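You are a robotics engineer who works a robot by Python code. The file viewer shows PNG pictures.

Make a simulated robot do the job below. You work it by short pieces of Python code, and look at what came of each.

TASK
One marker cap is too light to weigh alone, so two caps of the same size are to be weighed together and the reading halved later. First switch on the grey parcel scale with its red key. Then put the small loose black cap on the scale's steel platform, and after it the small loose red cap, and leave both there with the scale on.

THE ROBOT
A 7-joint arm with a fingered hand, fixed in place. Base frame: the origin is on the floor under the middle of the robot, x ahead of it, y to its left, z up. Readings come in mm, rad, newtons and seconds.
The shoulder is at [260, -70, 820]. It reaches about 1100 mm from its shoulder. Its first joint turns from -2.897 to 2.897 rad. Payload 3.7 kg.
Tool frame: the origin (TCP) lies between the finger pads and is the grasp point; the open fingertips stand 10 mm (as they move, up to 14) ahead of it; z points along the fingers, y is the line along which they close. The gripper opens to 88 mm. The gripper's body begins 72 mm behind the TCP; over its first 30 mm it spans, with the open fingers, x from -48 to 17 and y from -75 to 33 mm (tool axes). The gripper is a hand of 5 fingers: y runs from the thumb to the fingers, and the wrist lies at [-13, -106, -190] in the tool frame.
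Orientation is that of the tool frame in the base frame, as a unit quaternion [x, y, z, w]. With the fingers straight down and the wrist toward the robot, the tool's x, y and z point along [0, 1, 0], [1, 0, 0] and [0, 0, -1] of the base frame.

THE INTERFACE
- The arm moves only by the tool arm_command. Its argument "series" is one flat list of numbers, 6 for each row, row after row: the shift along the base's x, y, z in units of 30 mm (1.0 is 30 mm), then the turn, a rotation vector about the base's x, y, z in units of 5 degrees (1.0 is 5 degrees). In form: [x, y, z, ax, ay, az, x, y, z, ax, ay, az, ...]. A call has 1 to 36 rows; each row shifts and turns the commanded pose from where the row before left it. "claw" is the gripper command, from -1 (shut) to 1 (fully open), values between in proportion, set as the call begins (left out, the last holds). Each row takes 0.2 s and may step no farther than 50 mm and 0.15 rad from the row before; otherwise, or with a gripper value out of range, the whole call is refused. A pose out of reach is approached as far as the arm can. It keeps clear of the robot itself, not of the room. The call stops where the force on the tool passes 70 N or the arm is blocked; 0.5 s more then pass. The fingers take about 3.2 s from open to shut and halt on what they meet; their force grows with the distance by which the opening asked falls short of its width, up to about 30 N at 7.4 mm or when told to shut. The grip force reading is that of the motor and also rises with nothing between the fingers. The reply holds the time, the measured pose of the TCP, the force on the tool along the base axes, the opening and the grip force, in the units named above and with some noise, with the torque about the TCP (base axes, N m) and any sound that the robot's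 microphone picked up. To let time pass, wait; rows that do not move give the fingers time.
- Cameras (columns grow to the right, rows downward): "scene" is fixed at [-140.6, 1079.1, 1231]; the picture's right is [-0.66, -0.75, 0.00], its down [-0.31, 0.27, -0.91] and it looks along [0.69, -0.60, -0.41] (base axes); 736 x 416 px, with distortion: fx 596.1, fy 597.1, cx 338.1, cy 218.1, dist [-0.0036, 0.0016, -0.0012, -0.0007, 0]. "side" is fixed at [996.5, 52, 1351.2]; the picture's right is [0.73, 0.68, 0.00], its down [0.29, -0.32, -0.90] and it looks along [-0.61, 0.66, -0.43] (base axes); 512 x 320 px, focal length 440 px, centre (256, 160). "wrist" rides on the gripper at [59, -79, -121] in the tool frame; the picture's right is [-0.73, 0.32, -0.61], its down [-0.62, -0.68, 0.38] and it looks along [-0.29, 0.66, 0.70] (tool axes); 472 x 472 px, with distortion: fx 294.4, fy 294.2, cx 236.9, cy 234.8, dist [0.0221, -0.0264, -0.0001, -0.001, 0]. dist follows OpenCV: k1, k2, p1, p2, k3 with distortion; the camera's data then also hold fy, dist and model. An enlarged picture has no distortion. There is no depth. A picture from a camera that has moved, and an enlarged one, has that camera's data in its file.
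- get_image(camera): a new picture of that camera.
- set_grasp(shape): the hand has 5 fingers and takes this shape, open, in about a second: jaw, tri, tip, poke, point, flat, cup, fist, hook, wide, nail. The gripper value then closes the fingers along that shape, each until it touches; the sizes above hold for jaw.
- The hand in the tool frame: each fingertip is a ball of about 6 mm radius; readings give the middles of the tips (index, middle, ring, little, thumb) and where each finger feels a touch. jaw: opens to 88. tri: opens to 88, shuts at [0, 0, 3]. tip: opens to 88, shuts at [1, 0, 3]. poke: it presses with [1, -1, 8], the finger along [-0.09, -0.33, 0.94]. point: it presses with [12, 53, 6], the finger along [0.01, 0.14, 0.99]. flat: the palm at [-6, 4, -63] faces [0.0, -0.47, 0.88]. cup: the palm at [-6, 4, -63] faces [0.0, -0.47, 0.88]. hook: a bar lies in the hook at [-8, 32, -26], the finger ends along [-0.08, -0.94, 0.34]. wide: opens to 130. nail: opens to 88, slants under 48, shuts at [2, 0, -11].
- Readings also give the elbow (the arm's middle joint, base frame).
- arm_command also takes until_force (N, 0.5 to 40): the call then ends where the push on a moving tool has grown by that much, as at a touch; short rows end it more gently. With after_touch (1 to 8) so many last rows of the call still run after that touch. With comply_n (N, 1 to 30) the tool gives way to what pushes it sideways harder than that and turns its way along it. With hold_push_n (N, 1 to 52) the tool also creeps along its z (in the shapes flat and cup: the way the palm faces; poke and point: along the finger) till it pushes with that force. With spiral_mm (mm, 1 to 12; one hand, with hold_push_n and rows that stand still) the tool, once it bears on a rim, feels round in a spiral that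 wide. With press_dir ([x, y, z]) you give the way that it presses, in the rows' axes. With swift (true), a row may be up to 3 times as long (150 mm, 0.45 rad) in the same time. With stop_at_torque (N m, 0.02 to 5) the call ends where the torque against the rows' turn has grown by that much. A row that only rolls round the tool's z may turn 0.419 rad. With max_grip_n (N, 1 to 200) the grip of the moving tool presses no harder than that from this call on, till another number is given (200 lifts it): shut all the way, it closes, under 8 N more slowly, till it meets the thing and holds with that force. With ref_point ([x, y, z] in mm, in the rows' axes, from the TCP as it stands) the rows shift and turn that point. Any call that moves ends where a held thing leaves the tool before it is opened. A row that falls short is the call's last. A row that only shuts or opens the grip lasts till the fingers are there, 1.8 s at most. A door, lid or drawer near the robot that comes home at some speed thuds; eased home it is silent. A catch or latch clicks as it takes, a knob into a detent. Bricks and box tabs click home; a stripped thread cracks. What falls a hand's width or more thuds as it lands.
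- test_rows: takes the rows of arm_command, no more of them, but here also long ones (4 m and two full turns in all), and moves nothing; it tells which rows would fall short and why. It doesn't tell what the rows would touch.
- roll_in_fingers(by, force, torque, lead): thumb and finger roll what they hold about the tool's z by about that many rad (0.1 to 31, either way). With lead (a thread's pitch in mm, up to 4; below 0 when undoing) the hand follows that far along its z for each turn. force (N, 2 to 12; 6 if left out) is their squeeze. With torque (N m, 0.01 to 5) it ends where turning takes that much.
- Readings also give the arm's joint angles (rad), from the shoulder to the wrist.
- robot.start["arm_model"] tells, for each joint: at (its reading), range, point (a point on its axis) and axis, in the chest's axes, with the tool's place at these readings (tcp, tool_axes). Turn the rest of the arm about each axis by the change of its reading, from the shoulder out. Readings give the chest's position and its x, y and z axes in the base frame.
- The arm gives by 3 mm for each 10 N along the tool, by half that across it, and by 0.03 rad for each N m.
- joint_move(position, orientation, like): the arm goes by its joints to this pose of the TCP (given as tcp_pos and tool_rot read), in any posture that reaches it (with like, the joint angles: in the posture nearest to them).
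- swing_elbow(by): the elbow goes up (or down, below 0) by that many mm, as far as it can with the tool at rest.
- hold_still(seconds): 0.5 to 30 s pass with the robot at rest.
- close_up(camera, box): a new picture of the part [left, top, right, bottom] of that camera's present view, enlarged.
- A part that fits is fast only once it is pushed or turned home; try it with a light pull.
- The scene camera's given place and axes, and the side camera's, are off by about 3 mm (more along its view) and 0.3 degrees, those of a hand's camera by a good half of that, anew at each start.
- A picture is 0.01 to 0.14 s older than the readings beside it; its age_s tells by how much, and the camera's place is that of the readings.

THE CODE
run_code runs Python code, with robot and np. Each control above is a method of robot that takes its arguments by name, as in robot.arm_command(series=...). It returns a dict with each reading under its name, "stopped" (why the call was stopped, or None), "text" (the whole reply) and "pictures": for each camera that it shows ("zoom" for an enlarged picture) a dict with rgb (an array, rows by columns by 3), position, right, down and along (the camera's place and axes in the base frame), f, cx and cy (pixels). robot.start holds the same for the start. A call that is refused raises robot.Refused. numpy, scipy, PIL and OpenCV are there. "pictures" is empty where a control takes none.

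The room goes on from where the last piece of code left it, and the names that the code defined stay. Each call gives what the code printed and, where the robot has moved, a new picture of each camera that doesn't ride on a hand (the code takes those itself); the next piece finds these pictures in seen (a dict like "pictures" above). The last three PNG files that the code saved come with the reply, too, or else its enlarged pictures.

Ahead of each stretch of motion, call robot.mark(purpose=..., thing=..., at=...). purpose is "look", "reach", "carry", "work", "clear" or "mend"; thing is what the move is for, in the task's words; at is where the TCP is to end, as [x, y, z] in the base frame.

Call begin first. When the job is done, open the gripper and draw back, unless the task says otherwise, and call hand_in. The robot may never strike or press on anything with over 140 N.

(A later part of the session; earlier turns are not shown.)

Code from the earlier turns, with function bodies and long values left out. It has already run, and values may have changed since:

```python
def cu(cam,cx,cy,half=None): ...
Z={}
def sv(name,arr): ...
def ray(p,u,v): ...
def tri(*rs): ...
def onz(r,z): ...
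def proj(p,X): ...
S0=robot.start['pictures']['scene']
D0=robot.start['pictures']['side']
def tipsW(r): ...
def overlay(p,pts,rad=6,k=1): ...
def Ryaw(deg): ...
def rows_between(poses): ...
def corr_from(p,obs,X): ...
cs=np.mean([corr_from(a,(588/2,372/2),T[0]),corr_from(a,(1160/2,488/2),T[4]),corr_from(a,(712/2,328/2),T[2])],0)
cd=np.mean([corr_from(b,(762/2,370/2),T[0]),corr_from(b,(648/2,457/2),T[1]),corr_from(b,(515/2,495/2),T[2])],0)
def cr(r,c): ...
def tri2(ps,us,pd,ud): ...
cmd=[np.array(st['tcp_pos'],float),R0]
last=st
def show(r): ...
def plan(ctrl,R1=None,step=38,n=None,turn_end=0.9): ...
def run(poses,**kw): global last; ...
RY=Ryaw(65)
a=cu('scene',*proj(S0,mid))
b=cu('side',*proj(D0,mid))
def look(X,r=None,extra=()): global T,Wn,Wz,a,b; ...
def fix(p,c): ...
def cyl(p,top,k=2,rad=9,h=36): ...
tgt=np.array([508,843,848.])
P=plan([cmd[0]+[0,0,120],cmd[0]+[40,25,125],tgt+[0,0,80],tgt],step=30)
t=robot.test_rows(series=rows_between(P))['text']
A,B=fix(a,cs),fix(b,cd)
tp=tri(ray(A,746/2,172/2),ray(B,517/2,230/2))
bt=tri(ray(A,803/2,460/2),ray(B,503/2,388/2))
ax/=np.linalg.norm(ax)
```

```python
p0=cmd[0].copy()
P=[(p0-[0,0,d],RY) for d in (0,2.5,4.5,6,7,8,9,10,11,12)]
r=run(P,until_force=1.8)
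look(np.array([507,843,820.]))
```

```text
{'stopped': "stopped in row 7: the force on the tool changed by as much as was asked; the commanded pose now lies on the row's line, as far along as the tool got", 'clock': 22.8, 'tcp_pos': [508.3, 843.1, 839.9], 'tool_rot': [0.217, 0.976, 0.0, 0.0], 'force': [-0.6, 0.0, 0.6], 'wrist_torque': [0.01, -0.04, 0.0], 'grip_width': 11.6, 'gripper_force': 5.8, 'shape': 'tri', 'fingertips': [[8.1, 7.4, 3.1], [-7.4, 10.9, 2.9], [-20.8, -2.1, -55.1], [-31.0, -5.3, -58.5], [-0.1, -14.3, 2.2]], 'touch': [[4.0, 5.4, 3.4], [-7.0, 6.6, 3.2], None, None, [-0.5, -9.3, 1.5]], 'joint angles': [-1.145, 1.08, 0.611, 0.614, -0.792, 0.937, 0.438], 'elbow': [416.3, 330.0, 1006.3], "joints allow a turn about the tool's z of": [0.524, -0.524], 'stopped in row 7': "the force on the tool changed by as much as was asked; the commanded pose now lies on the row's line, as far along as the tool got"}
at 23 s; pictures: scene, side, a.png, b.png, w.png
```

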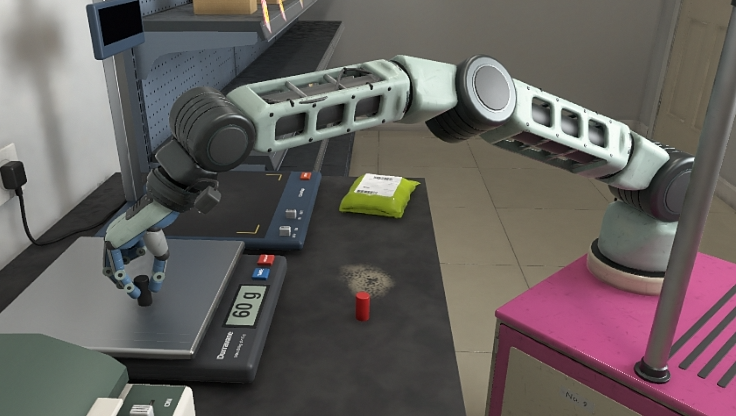

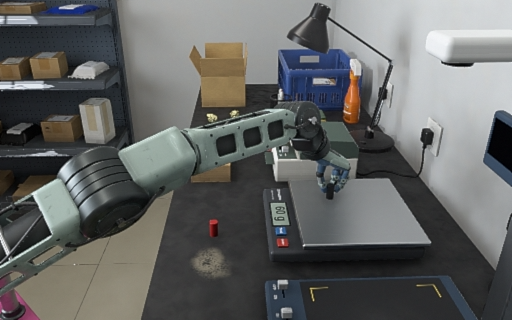

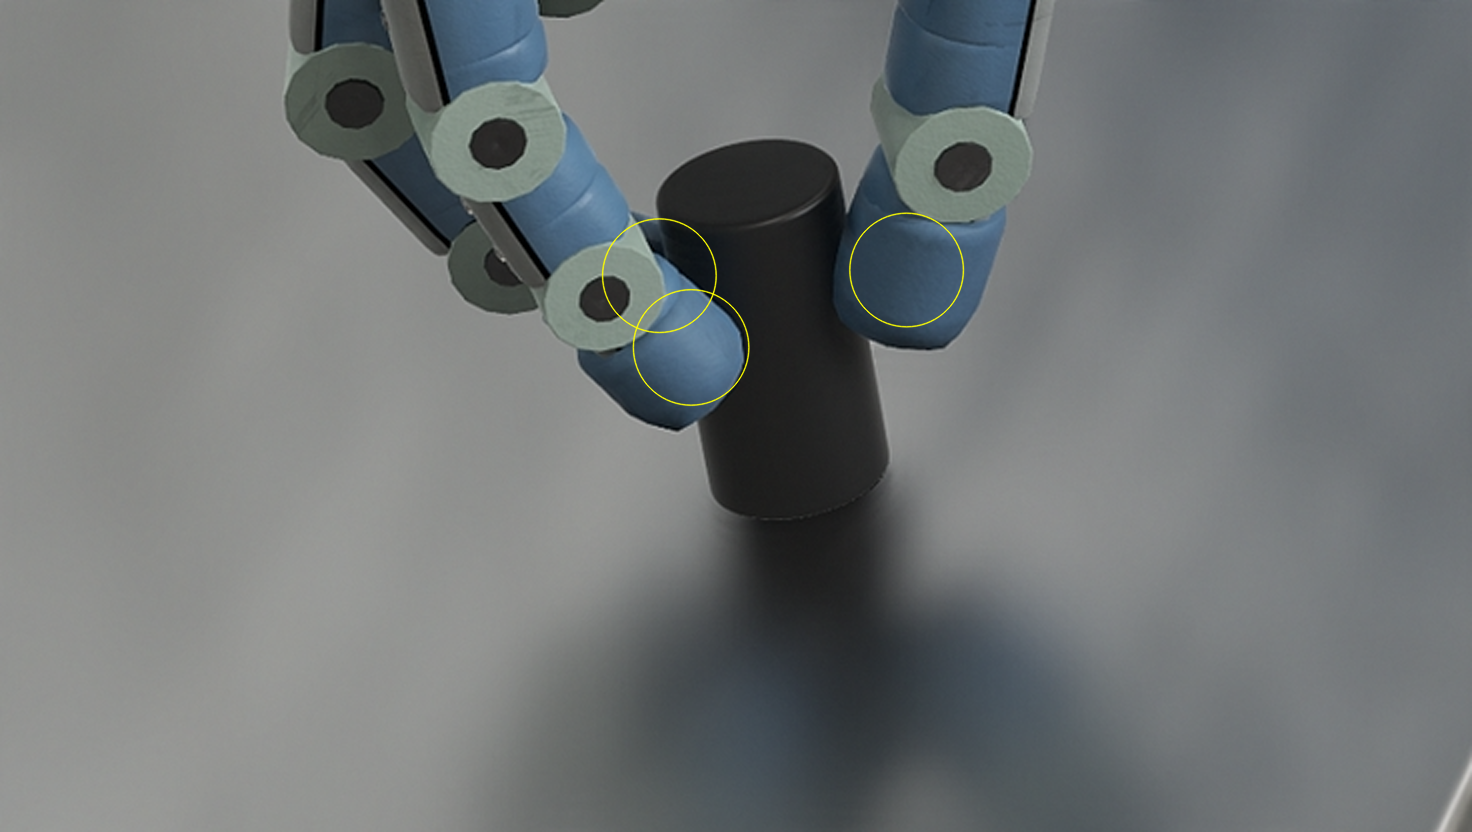

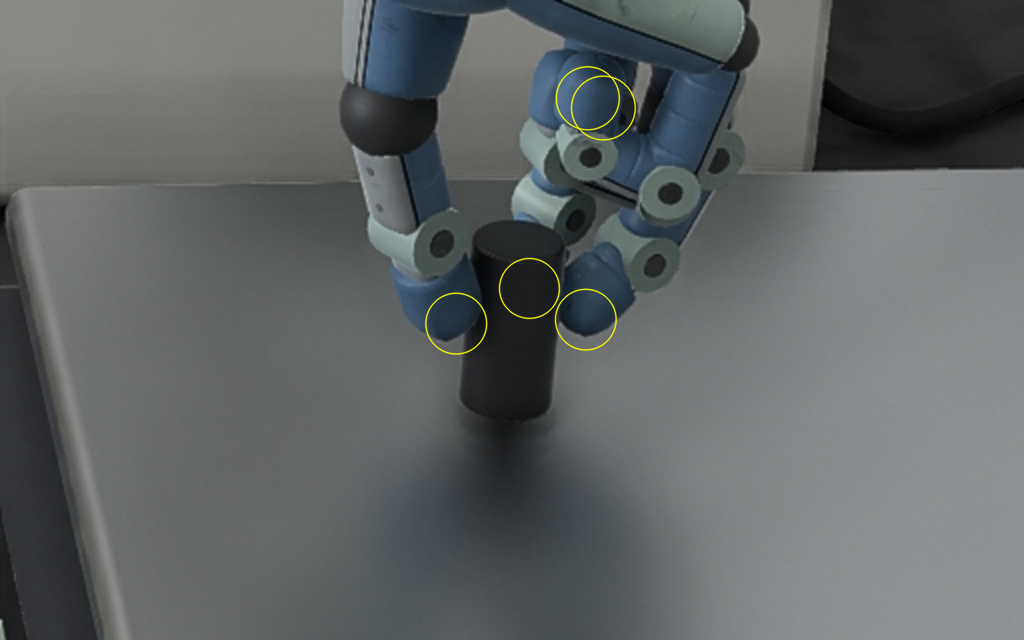

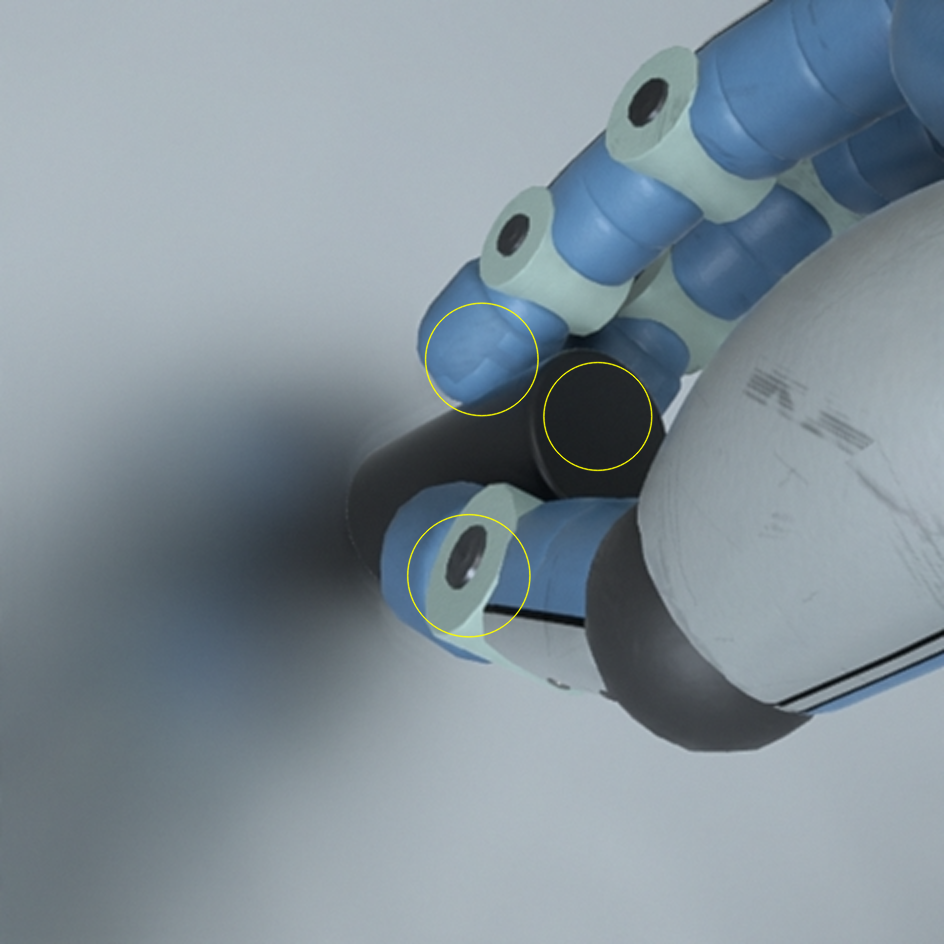

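```python
cmd[0]=np.array([508,843,840.])
robot.mark(purpose='clear',thing='small loose black cap',at=[508,843,875])
r=run([(cmd[0],RY)]*2,claw=-0.1)
assert r['grip_width']>28, r['grip_width']
red=np.array([360.0,601.5,795.3])
tgt=np.array([360.0,601.5,820.])
p0=cmd[0].copy()
cmd[0]=p0+[0,0,32]
Pm=plan([cmd[0]+[0,0,35],tgt+[10,15,100],tgt],step=34)
cmd[0]=p0
P=[(p0,RY),(p0+[0,0,8],RY),(p0+[0,0,22],RY)]+Pm[1:]
print(np.array([p for p,_ in P]).round(0))
robot.mark(purpose='reach',thing='small loose red cap',at=[float(x) for x in tgt])
r=run(P)
look(red-[0,0,20],extra=[red])
```

```text
{'stopped': None, 'clock': 24.5, 'tcp_pos': [507.2, 842.8, 839.6], 'tool_rot': [0.217, 0.976, 0.0, 0.0], 'force': [0.6, 0.9, 0.3], 'mean force': [-0.02, 0.07, 0.03], 'wrist_torque': [-0.02, -0.01, -0.01], 'grip_width': 39.8, 'gripper_force': 0.0, 'shape': 'tri', 'fingertips': [[8.2, 25.3, 2.6], [-7.2, 26.3, 3.3], [-21.3, -4.0, -48.2], [-31.1, -7.5, -53.3], [1.3, -25.8, 1.8]], 'joint angles': [-1.143, 1.079, 0.611, 0.623, -0.794, 0.934, 0.443], 'elbow': [418.9, 325.0, 1010.9], "joints allow a turn about the tool's z of": [0.524, -0.524]}
[[508. 843. 840.]
 [508. 843. 848.]
 [508. 843. 862.]
 [505. 838. 881.]
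 [495. 821. 889.]
 [478. 795. 895.]
 [462. 767. 897.]
 [445. 740. 897.]
 [428. 713. 895.]
 [412. 686. 890.]
 [396. 659. 882.]
 [380. 634. 869.]
 [367. 613. 849.]
 [362. 604. 830.]
 [360. 602. 820.]]
{'stopped': None, 'clock': 27.7, 'tcp_pos': [358.3, 599.5, 820.4], 'tool_rot': [0.217, 0.976, 0.0, 0.0], 'force': [0.0, -0.3, 0.0], 'wrist_torque': [0.02, -0.03, 0.02], 'grip_width': 39.8, 'gripper_force': 0.1, 'shape': 'tri', 'fingertips': [[8.2, 25.3, 2.6], [-7.2, 26.3, 3.3], [-20.5, -5.1, -46.3], [-30.0, -7.0, -52.1], [1.3, -25.8, 1.8]], 'joint angles': [-1.115, 0.433, 0.44, 1.836, -0.983, 0.457, 1.134], 'elbow': [346.6, 143.8, 1226.8], "joints allow a turn about the tool's z of": [2.967, -3.665]}
at 28 s; pictures: scene, side, a.png, b.png, w.png
```

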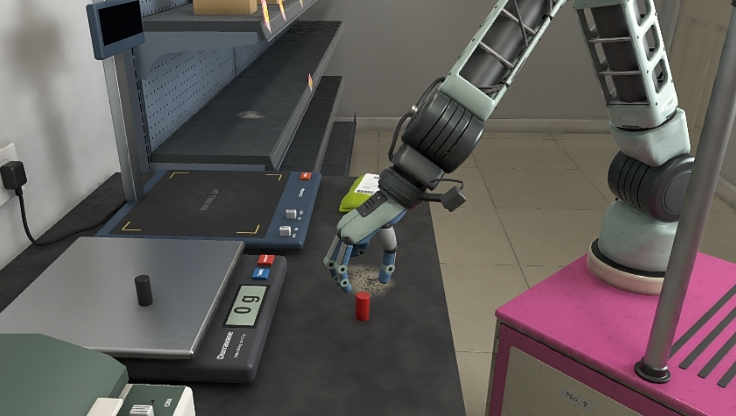

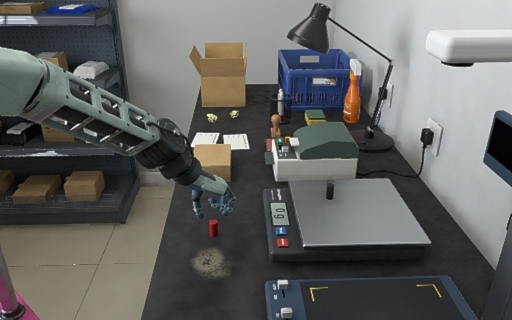

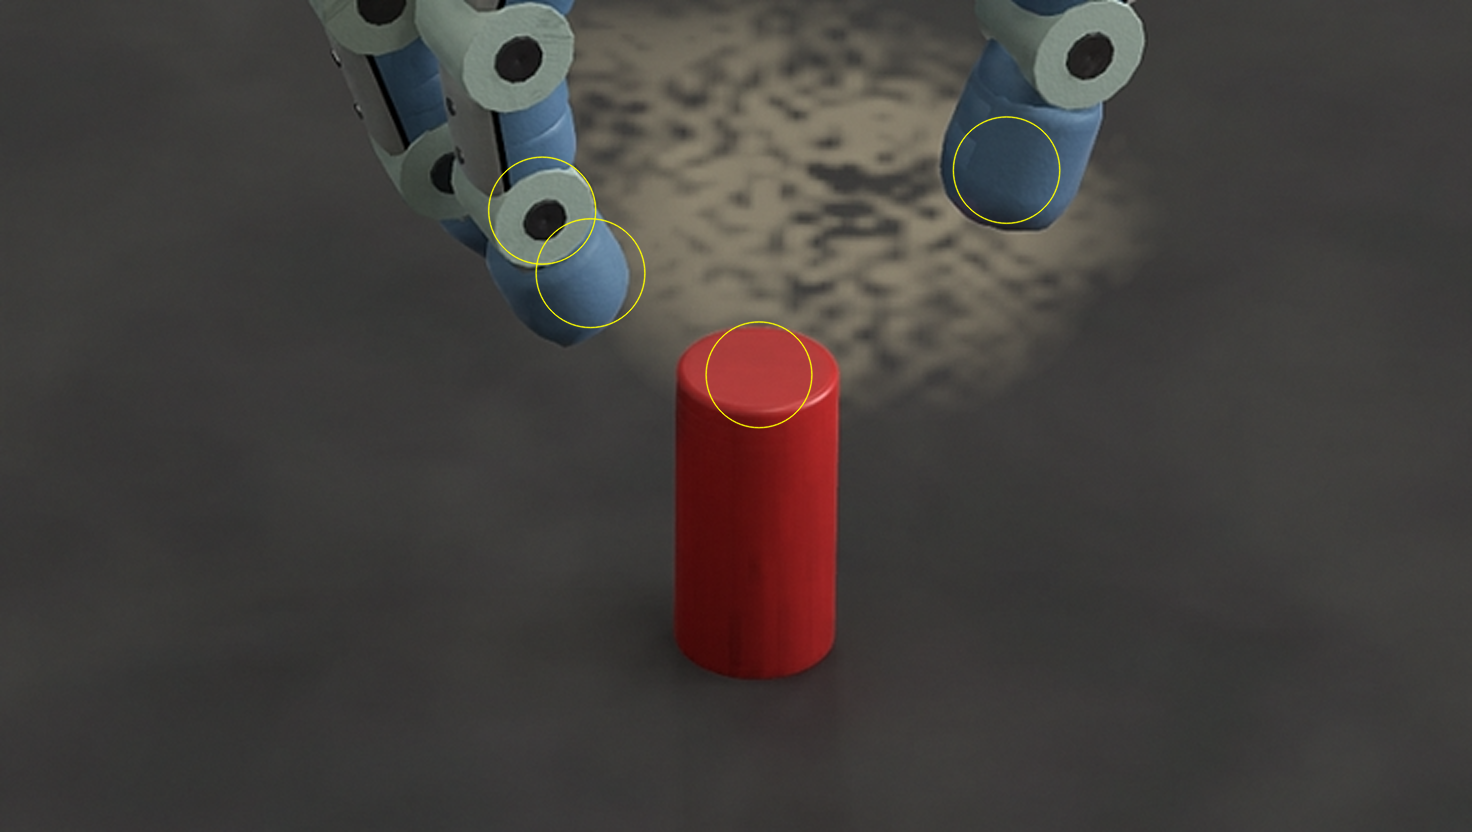

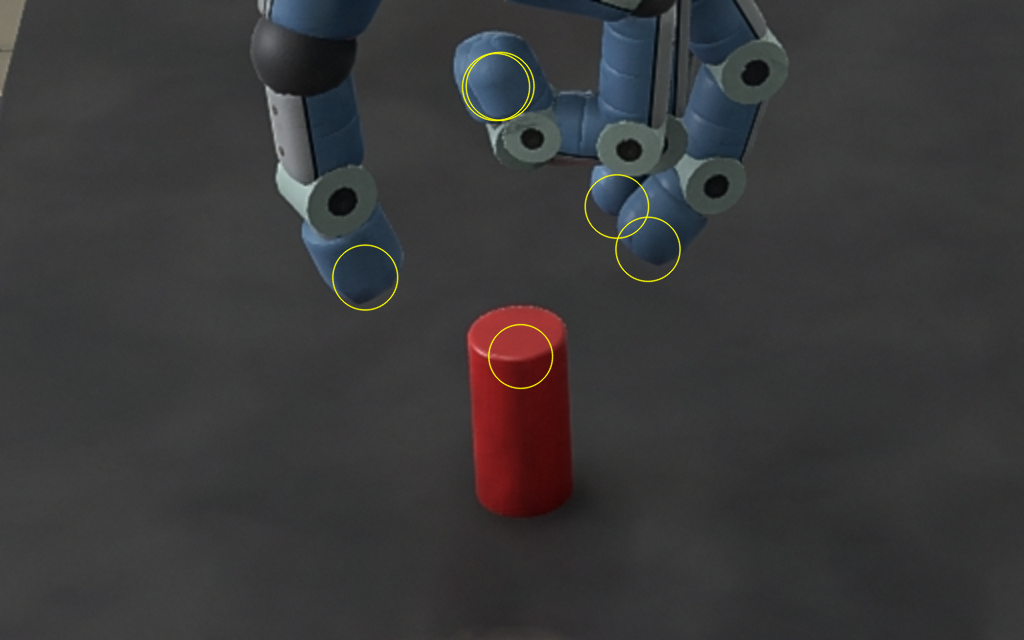

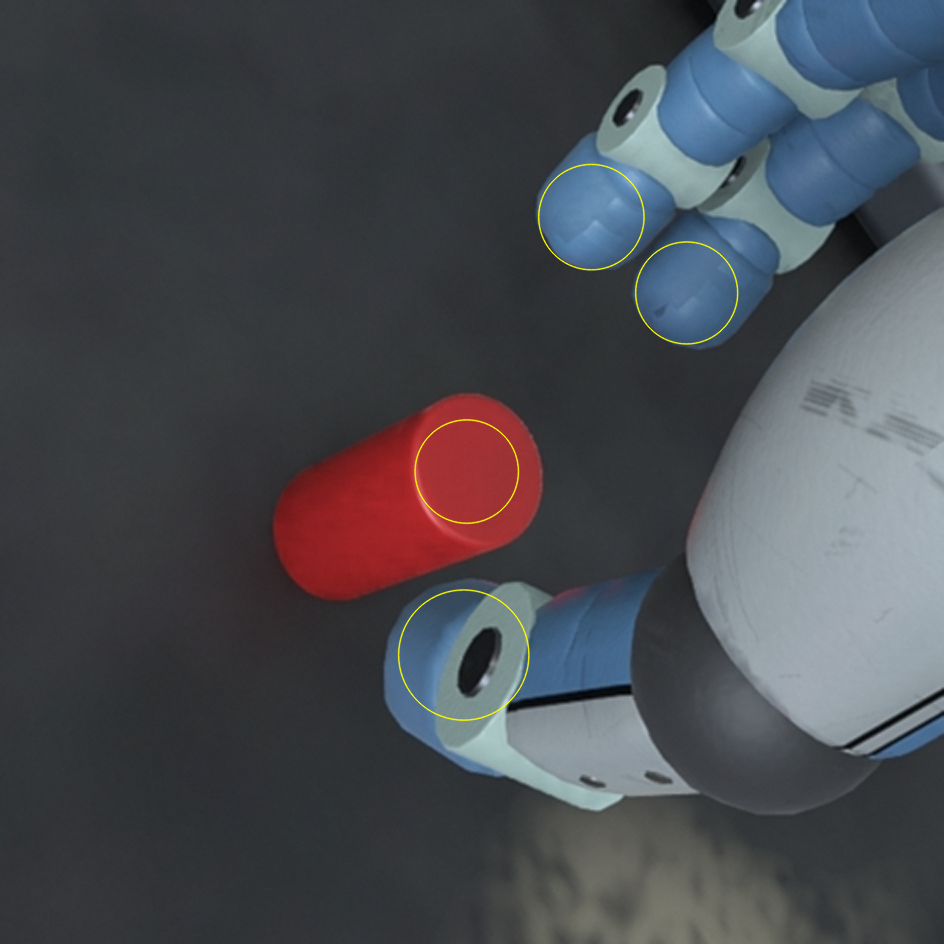

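```python
rs=ray(fix(a,cs),758/2,371/2); rd=ray(fix(b,cd),518/2,351/2); rw=ray(Wz,478/2,470/2)
print(tri(rs,rd,rw),tri(rs,rw))
X=tri(rs,rd,rw)[0]
print('by tcp',RY.inv().apply(X-last['tcp_pos']),'by cam',RY.inv().apply(X-Wz['position'])+[59.55,-78.97,-119.4],'by cmd',RY.inv().apply(X-cmd[0]))
```

```text
(array([360.2, 601.4, 796.3]), [0.7, 0.4, 0.7]) (array([360.7, 601.4, 795.7]), [0.6, 0.6])
by tcp [-0.9190101   2.52495949 24.1       ] by cam [-0.41482442  1.84385916 24.5       ] by cmd [-2.23523384e-01 -6.10712636e-03  2.37000000e+01]
at 28 s; pictures: none, as the robot has not moved
```

```python
tgt=cmd[0]+RY.apply([-0.2,1.1,34.7])
robot.mark(purpose='reach',thing='small loose red cap',at=[float(x) for x in tgt])
r=run(plan([tgt+[0,0,22],tgt],n=5),claw=-0.3)
r=run([(cmd[0],RY)]*7,claw=-1,max_grip_n=6)
look(np.array([360.2,601.4,780]))
```

```text
{'stopped': None, 'clock': 29.0, 'tcp_pos': [359.9, 602.0, 784.9], 'tool_rot': [0.217, 0.976, 0.0, 0.0], 'force': [-0.4, -0.4, -1.2], 'wrist_torque': [-0.03, -0.04, 0.02], 'grip_width': 31.6, 'gripper_force': 0.1, 'shape': 'tri', 'fingertips': [[6.7, 21.8, 3.2], [-8.2, 21.7, 3.8], [-20.5, -5.1, -46.3], [-30.4, -6.3, -52.4], [0.1, -22.4, 2.6]], 'joint angles': [-1.173, 0.468, 0.365, 1.862, -1.08, 0.401, 1.244], 'elbow': [339.3, 159.4, 1219.4], "joints allow a turn about the tool's z of": [3.142, -3.84]}
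{'stopped': None, 'clock': 31.4, 'tcp_pos': [360.6, 601.8, 785.3], 'tool_rot': [0.217, 0.976, 0.0, 0.0], 'force': [-0.6, -0.2, -0.2], 'mean force': [0.09, 0.13, 0.24], 'wrist_torque': [-0.01, -0.01, 0.04], 'grip_width': 11.1, 'gripper_force': 4.4, 'shape': 'tri', 'fingertips': [[7.5, 10.1, 4.3], [-7.8, 12.5, 2.9], [-20.4, -4.9, -52.7], [-30.7, -5.7, -56.9], [0.2, -13.8, 1.8]], 'touch': [[3.5, 7.0, 4.0], [-6.2, 7.9, 2.4], None, None, [-0.8, -9.5, 2.6]], 'joint angles': [-1.173, 0.468, 0.367, 1.862, -1.08, 0.401, 1.244], 'elbow': [340.2, 162.5, 1221.3], "joints allow a turn about the tool's z of": [3.142, -3.84]}
at 31 s; pictures: scene, side, a.png, b.png, w.png
```

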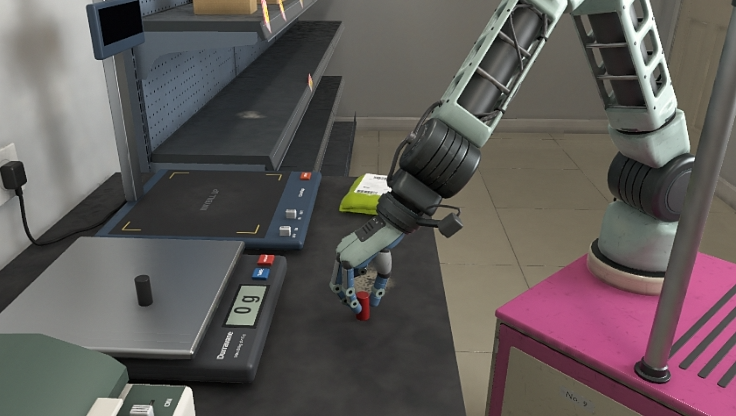

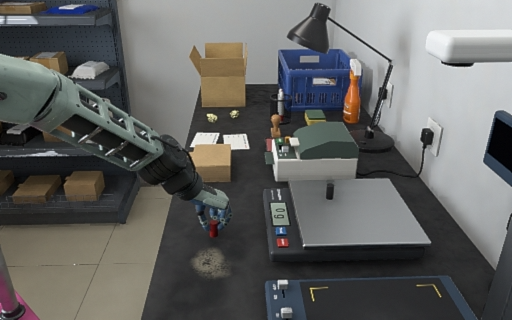

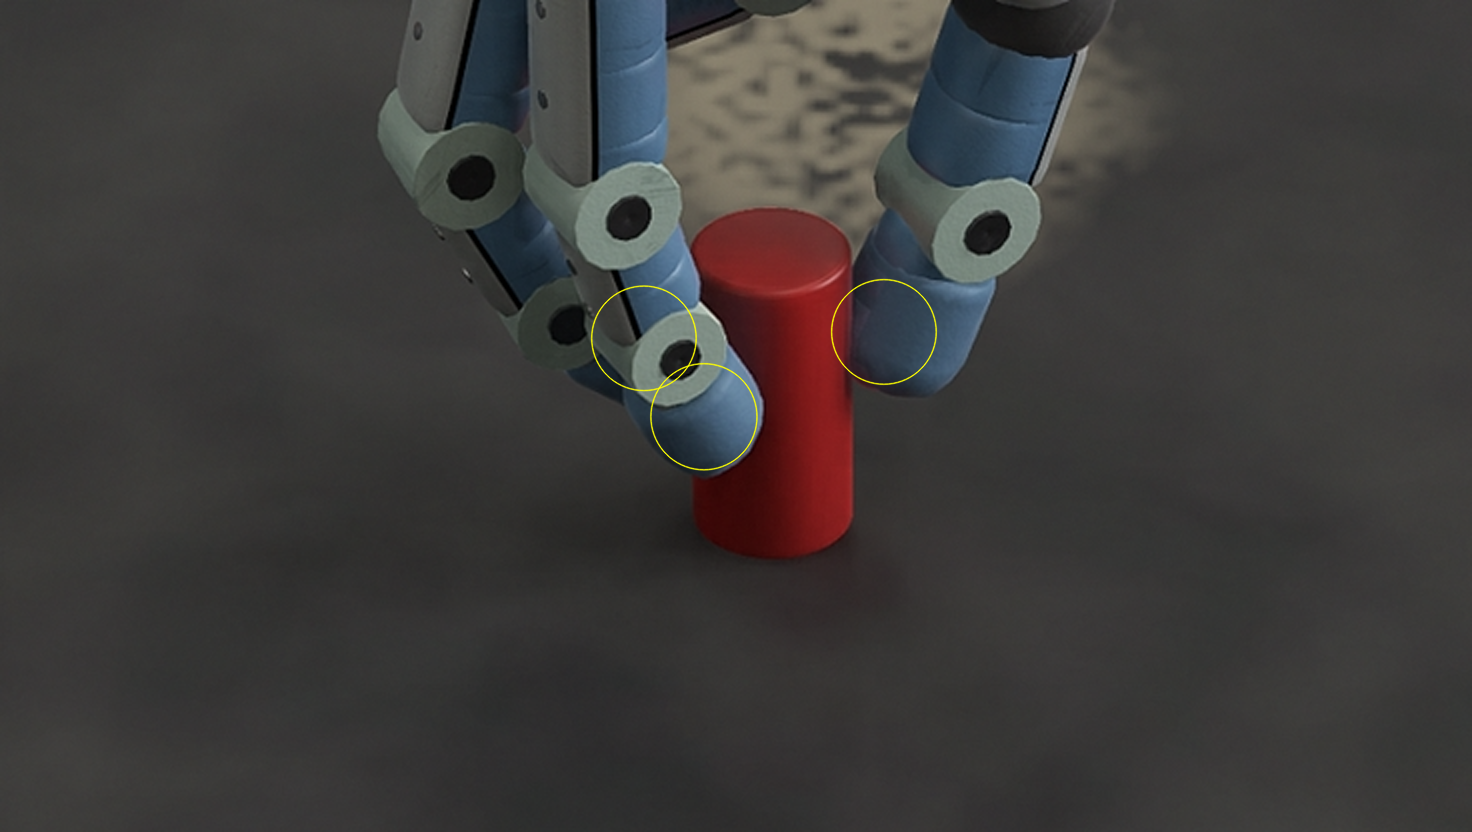

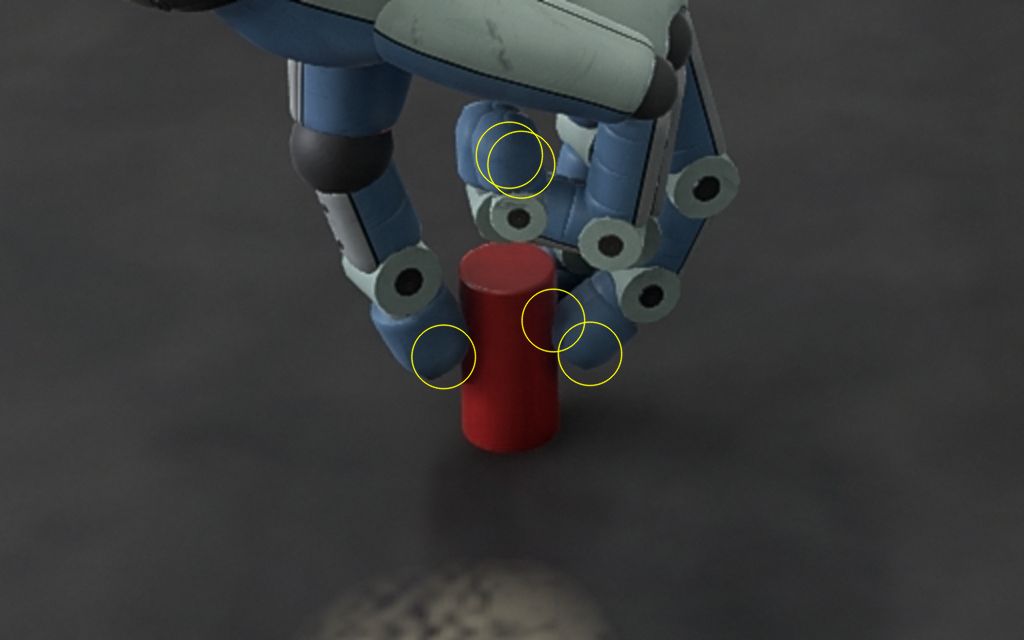

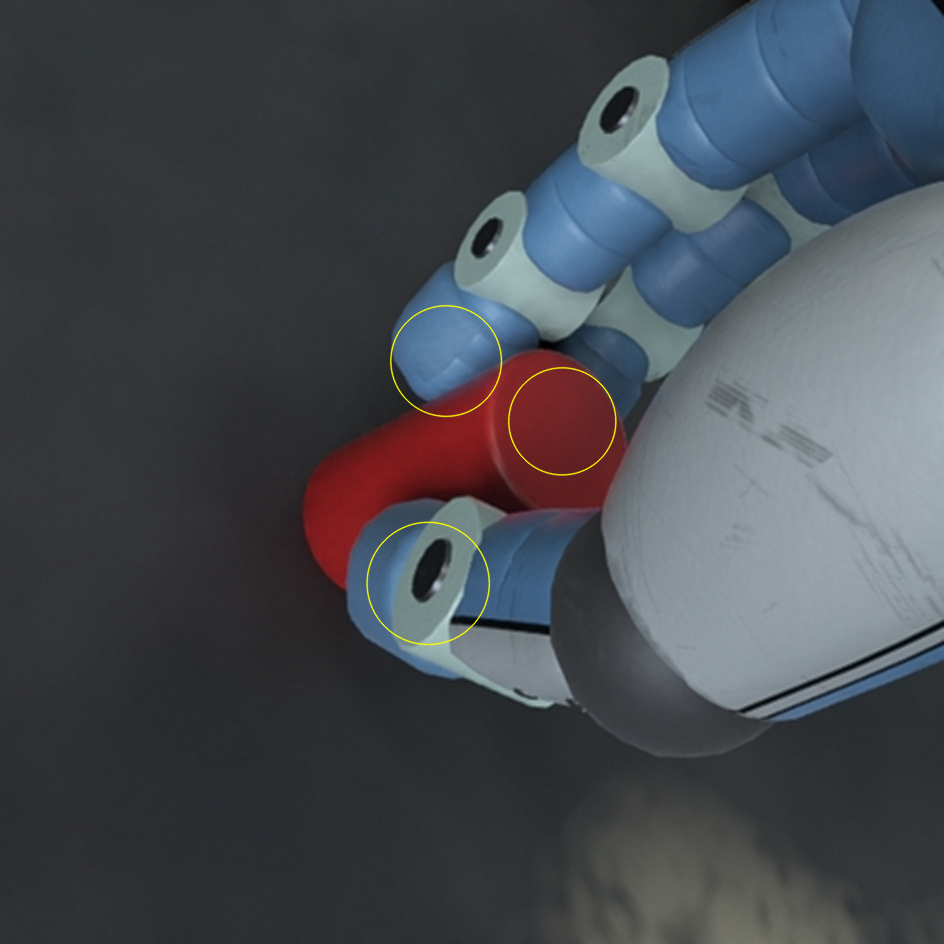

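```python
tgt=np.array([566,783,846.5])
P=plan([cmd[0]+[0,0,120],cmd[0]+[35,30,125],tgt+[0,0,80],tgt],step=30)
t=robot.test_rows(series=rows_between(P))['text'];print(t)
assert 'every row is in reach' in t
robot.mark(purpose='carry',thing='small loose red cap',at=[566,783,839])
r=run(P)
assert r['stopped'] is None and r['grip_width']>8 and r.get('touch')
p0=cmd[0].copy()
r=run([(p0-[0,0,d],RY) for d in (0,2.5,4.5,6,7,8,9,10,11,12)],until_force=1.8)
look(np.array([566,783,820.]))
```

```text
every row is in reach
fingertips at the last pose, as now bent (base frame): [[563.0, 794.0, 842.0], [578.0, 789.0, 843.0], [582.0, 769.0, 898.0], [591.0, 763.0, 903.0], [559.0, 769.0, 844.0]]
{'stopped': None, 'clock': 34.9, 'tcp_pos': [565.1, 780.9, 846.4], 'tool_rot': [0.217, 0.976, 0.0, 0.0], 'force': [0.4, 0.4, -0.1], 'wrist_torque': [0.0, 0.02, 0.0], 'grip_width': 12.4, 'gripper_force': 6.1, 'shape': 'tri', 'fingertips': [[8.3, 8.9, 2.7], [-7.2, 11.2, 2.4], [-20.9, -3.4, -55.9], [-31.2, -5.1, -59.2], [1.0, -13.4, 2.8]], 'touch': [[6.1, 6.4, 3.2], [-5.5, 8.4, 2.8], None, None, [0.2, -9.1, 1.3]], 'joint angles': [-0.976, 0.934, 0.602, 0.918, -0.749, 0.801, 0.443], 'elbow': [461.4, 270.3, 1069.8], "joints allow a turn about the tool's z of": [1.047, -1.047]}
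{'stopped': "stopped in row 6: the force on the tool changed by as much as was asked; the commanded pose now lies on the row's line, as far along as the tool got", 'clock': 36.5, 'tcp_pos': [565.1, 782.3, 839.2], 'tool_rot': [0.217, 0.976, 0.0, 0.0], 'force': [0.3, 0.3, 1.5], 'wrist_torque': [0.02, 0.01, 0.02], 'grip_width': 12.1, 'gripper_force': 5.7, 'shape': 'tri', 'fingertips': [[8.3, 8.9, 2.7], [-7.2, 11.2, 2.4], [-20.9, -3.4, -55.9], [-31.2, -5.1, -59.2], [1.0, -13.4, 2.8]], 'touch': [[6.4, 6.5, 3.1], [-4.9, 7.5, 3.1], None, None, [0.3, -8.8, 1.7]], 'joint angles': [-0.977, 0.937, 0.597, 0.929, -0.75, 0.789, 0.45], 'elbow': [461.4, 270.3, 1069.2], "joints allow a turn about the tool's z of": [1.047, -1.047], 'stopped in row 6': "the force on the tool changed by as much as was asked; the commanded pose now lies on the row's line, as far along as the tool got"}
at 37 s; pictures: scene, side, a.png, b.png, w.png
```

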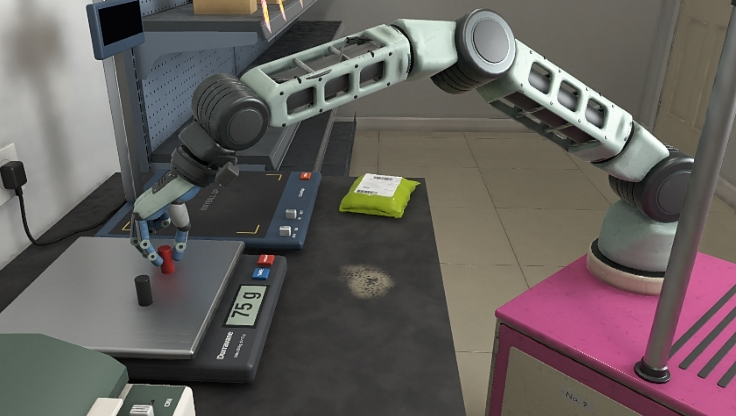

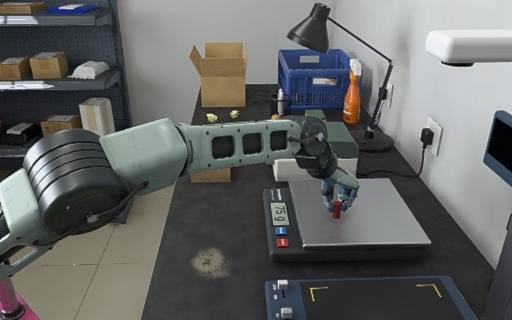

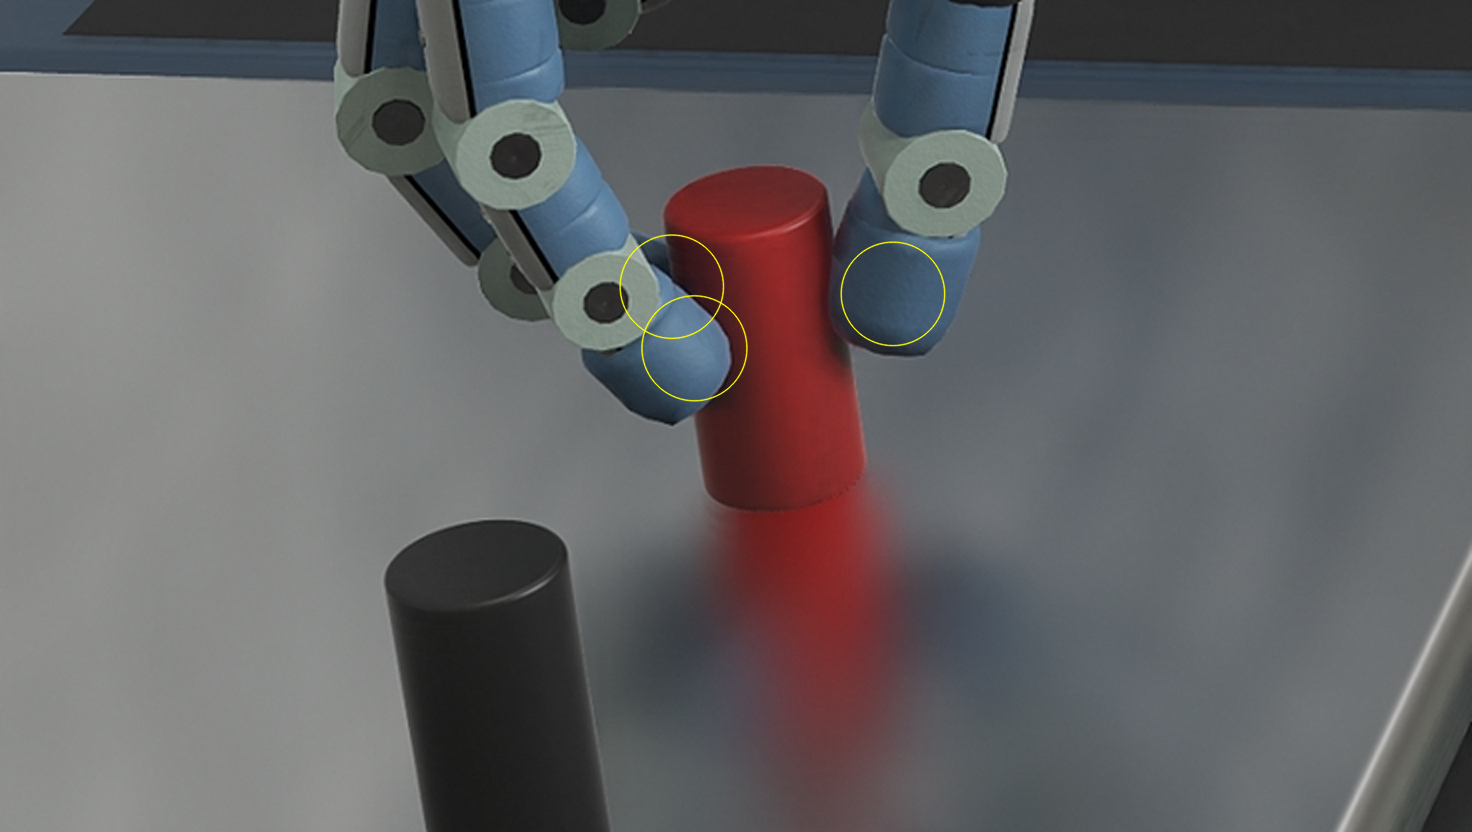

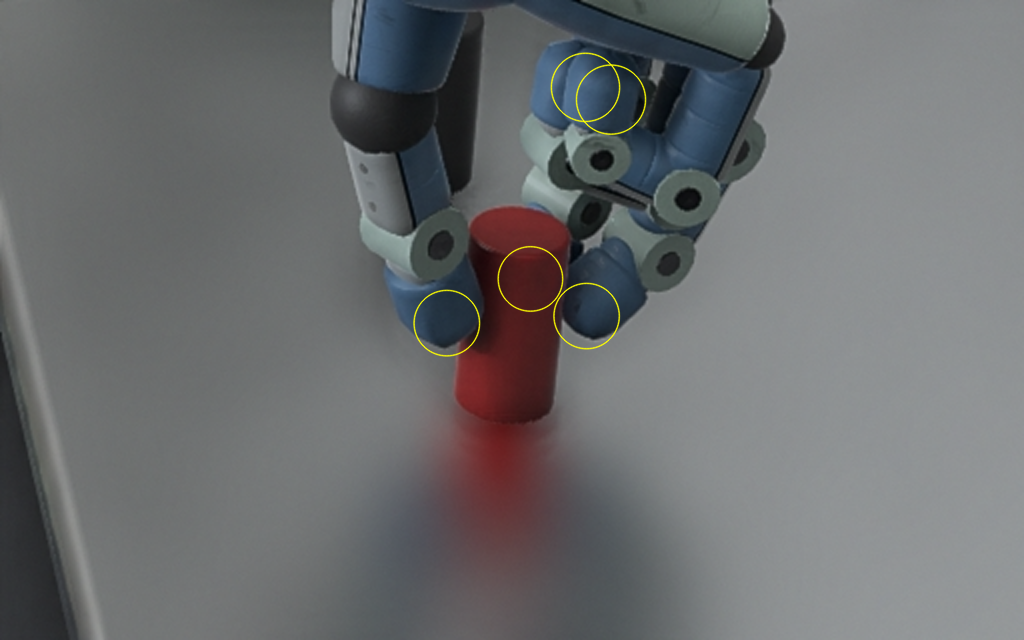

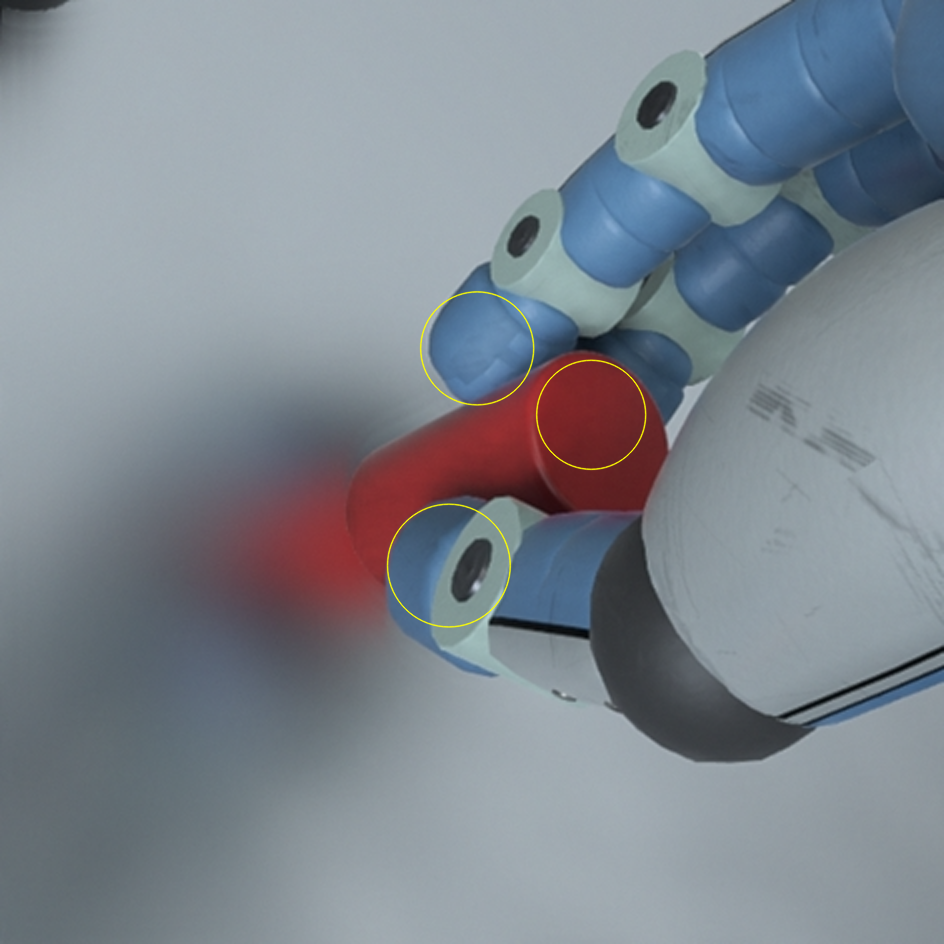

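```python
cmd[0]=np.array([565.5,782.5,839.2])
tgt=np.array([470,610,970.])
robot.mark(purpose='clear',thing='small loose red cap',at=[float(x) for x in tgt])
r=run([(cmd[0],RY)]*2,claw=-0.1)
assert r['grip_width']>28
p0=cmd[0].copy()
cmd[0]=p0+[0,0,32]
Pm=plan([cmd[0]+[0,0,70],tgt],step=34)
cmd[0]=p0
r=run([(p0,RY),(p0+[0,0,8],RY),(p0+[0,0,22],RY)]+Pm[1:],claw=1)
z=robot.close_up(camera='scene',box=[60,225,320,372])
z=robot.close_up(camera='side',box=[250,160,440,275])
```

```text
{'stopped': None, 'clock': 38.2, 'tcp_pos': [565.2, 782.4, 839.1], 'tool_rot': [0.217, 0.976, 0.0, 0.0], 'force': [0.2, 0.7, -0.1], 'mean force': [-0.06, 0.16, 0.13], 'wrist_torque': [0.02, 0.02, -0.04], 'grip_width': 39.2, 'gripper_force': 0.0, 'shape': 'tri', 'fingertips': [[8.0, 24.9, 3.0], [-6.8, 25.7, 3.1], [-21.3, -5.7, -47.4], [-29.5, -5.7, -52.8], [-0.3, -26.3, 1.9]], 'joint angles': [-0.977, 0.937, 0.597, 0.929, -0.75, 0.787, 0.45], 'elbow': [461.4, 270.3, 1069.2], "joints allow a turn about the tool's z of": [1.047, -1.047]}
{'stopped': None, 'clock': 40.8, 'tcp_pos': [470.6, 609.0, 969.4], 'tool_rot': [0.218, 0.976, 0.0, 0.001], 'force': [0.9, -0.9, -0.2], 'wrist_torque': [-0.01, 0.01, 0.02], 'grip_width': 83.0, 'gripper_force': 0.1, 'shape': 'tri', 'fingertips': [[7.3, 50.0, 1.2], [-7.1, 49.1, 3.2], [-21.3, -5.7, -47.4], [-31.2, -7.2, -52.3], [0.0, -49.3, 1.2]], 'joint angles': [-0.773, 0.41, 0.695, 1.534, -0.613, 0.71, 0.564], 'elbow': [396.1, 102.1, 1235.0], "joints allow a turn about the tool's z of": [2.094, -2.269]}
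at 41 s; pictures: scene, side, 080_zoom.png, 081_zoom.png
```

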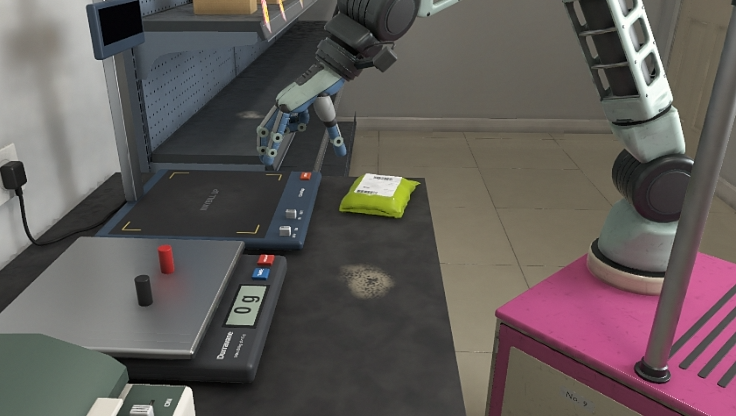

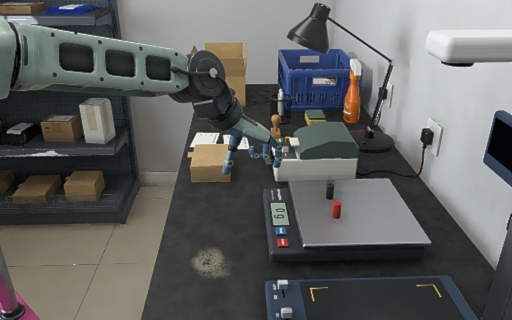

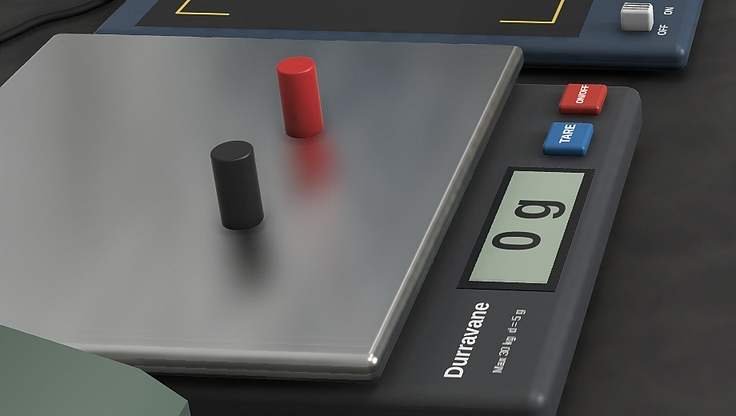

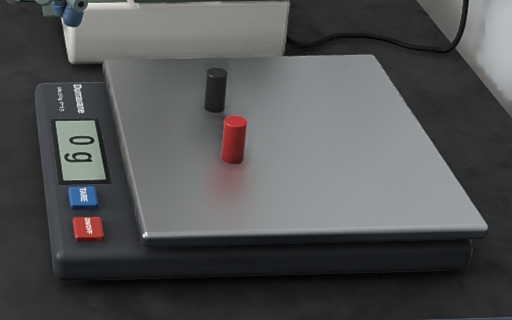

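Request:
hand_in()

```text
Handed in.
```

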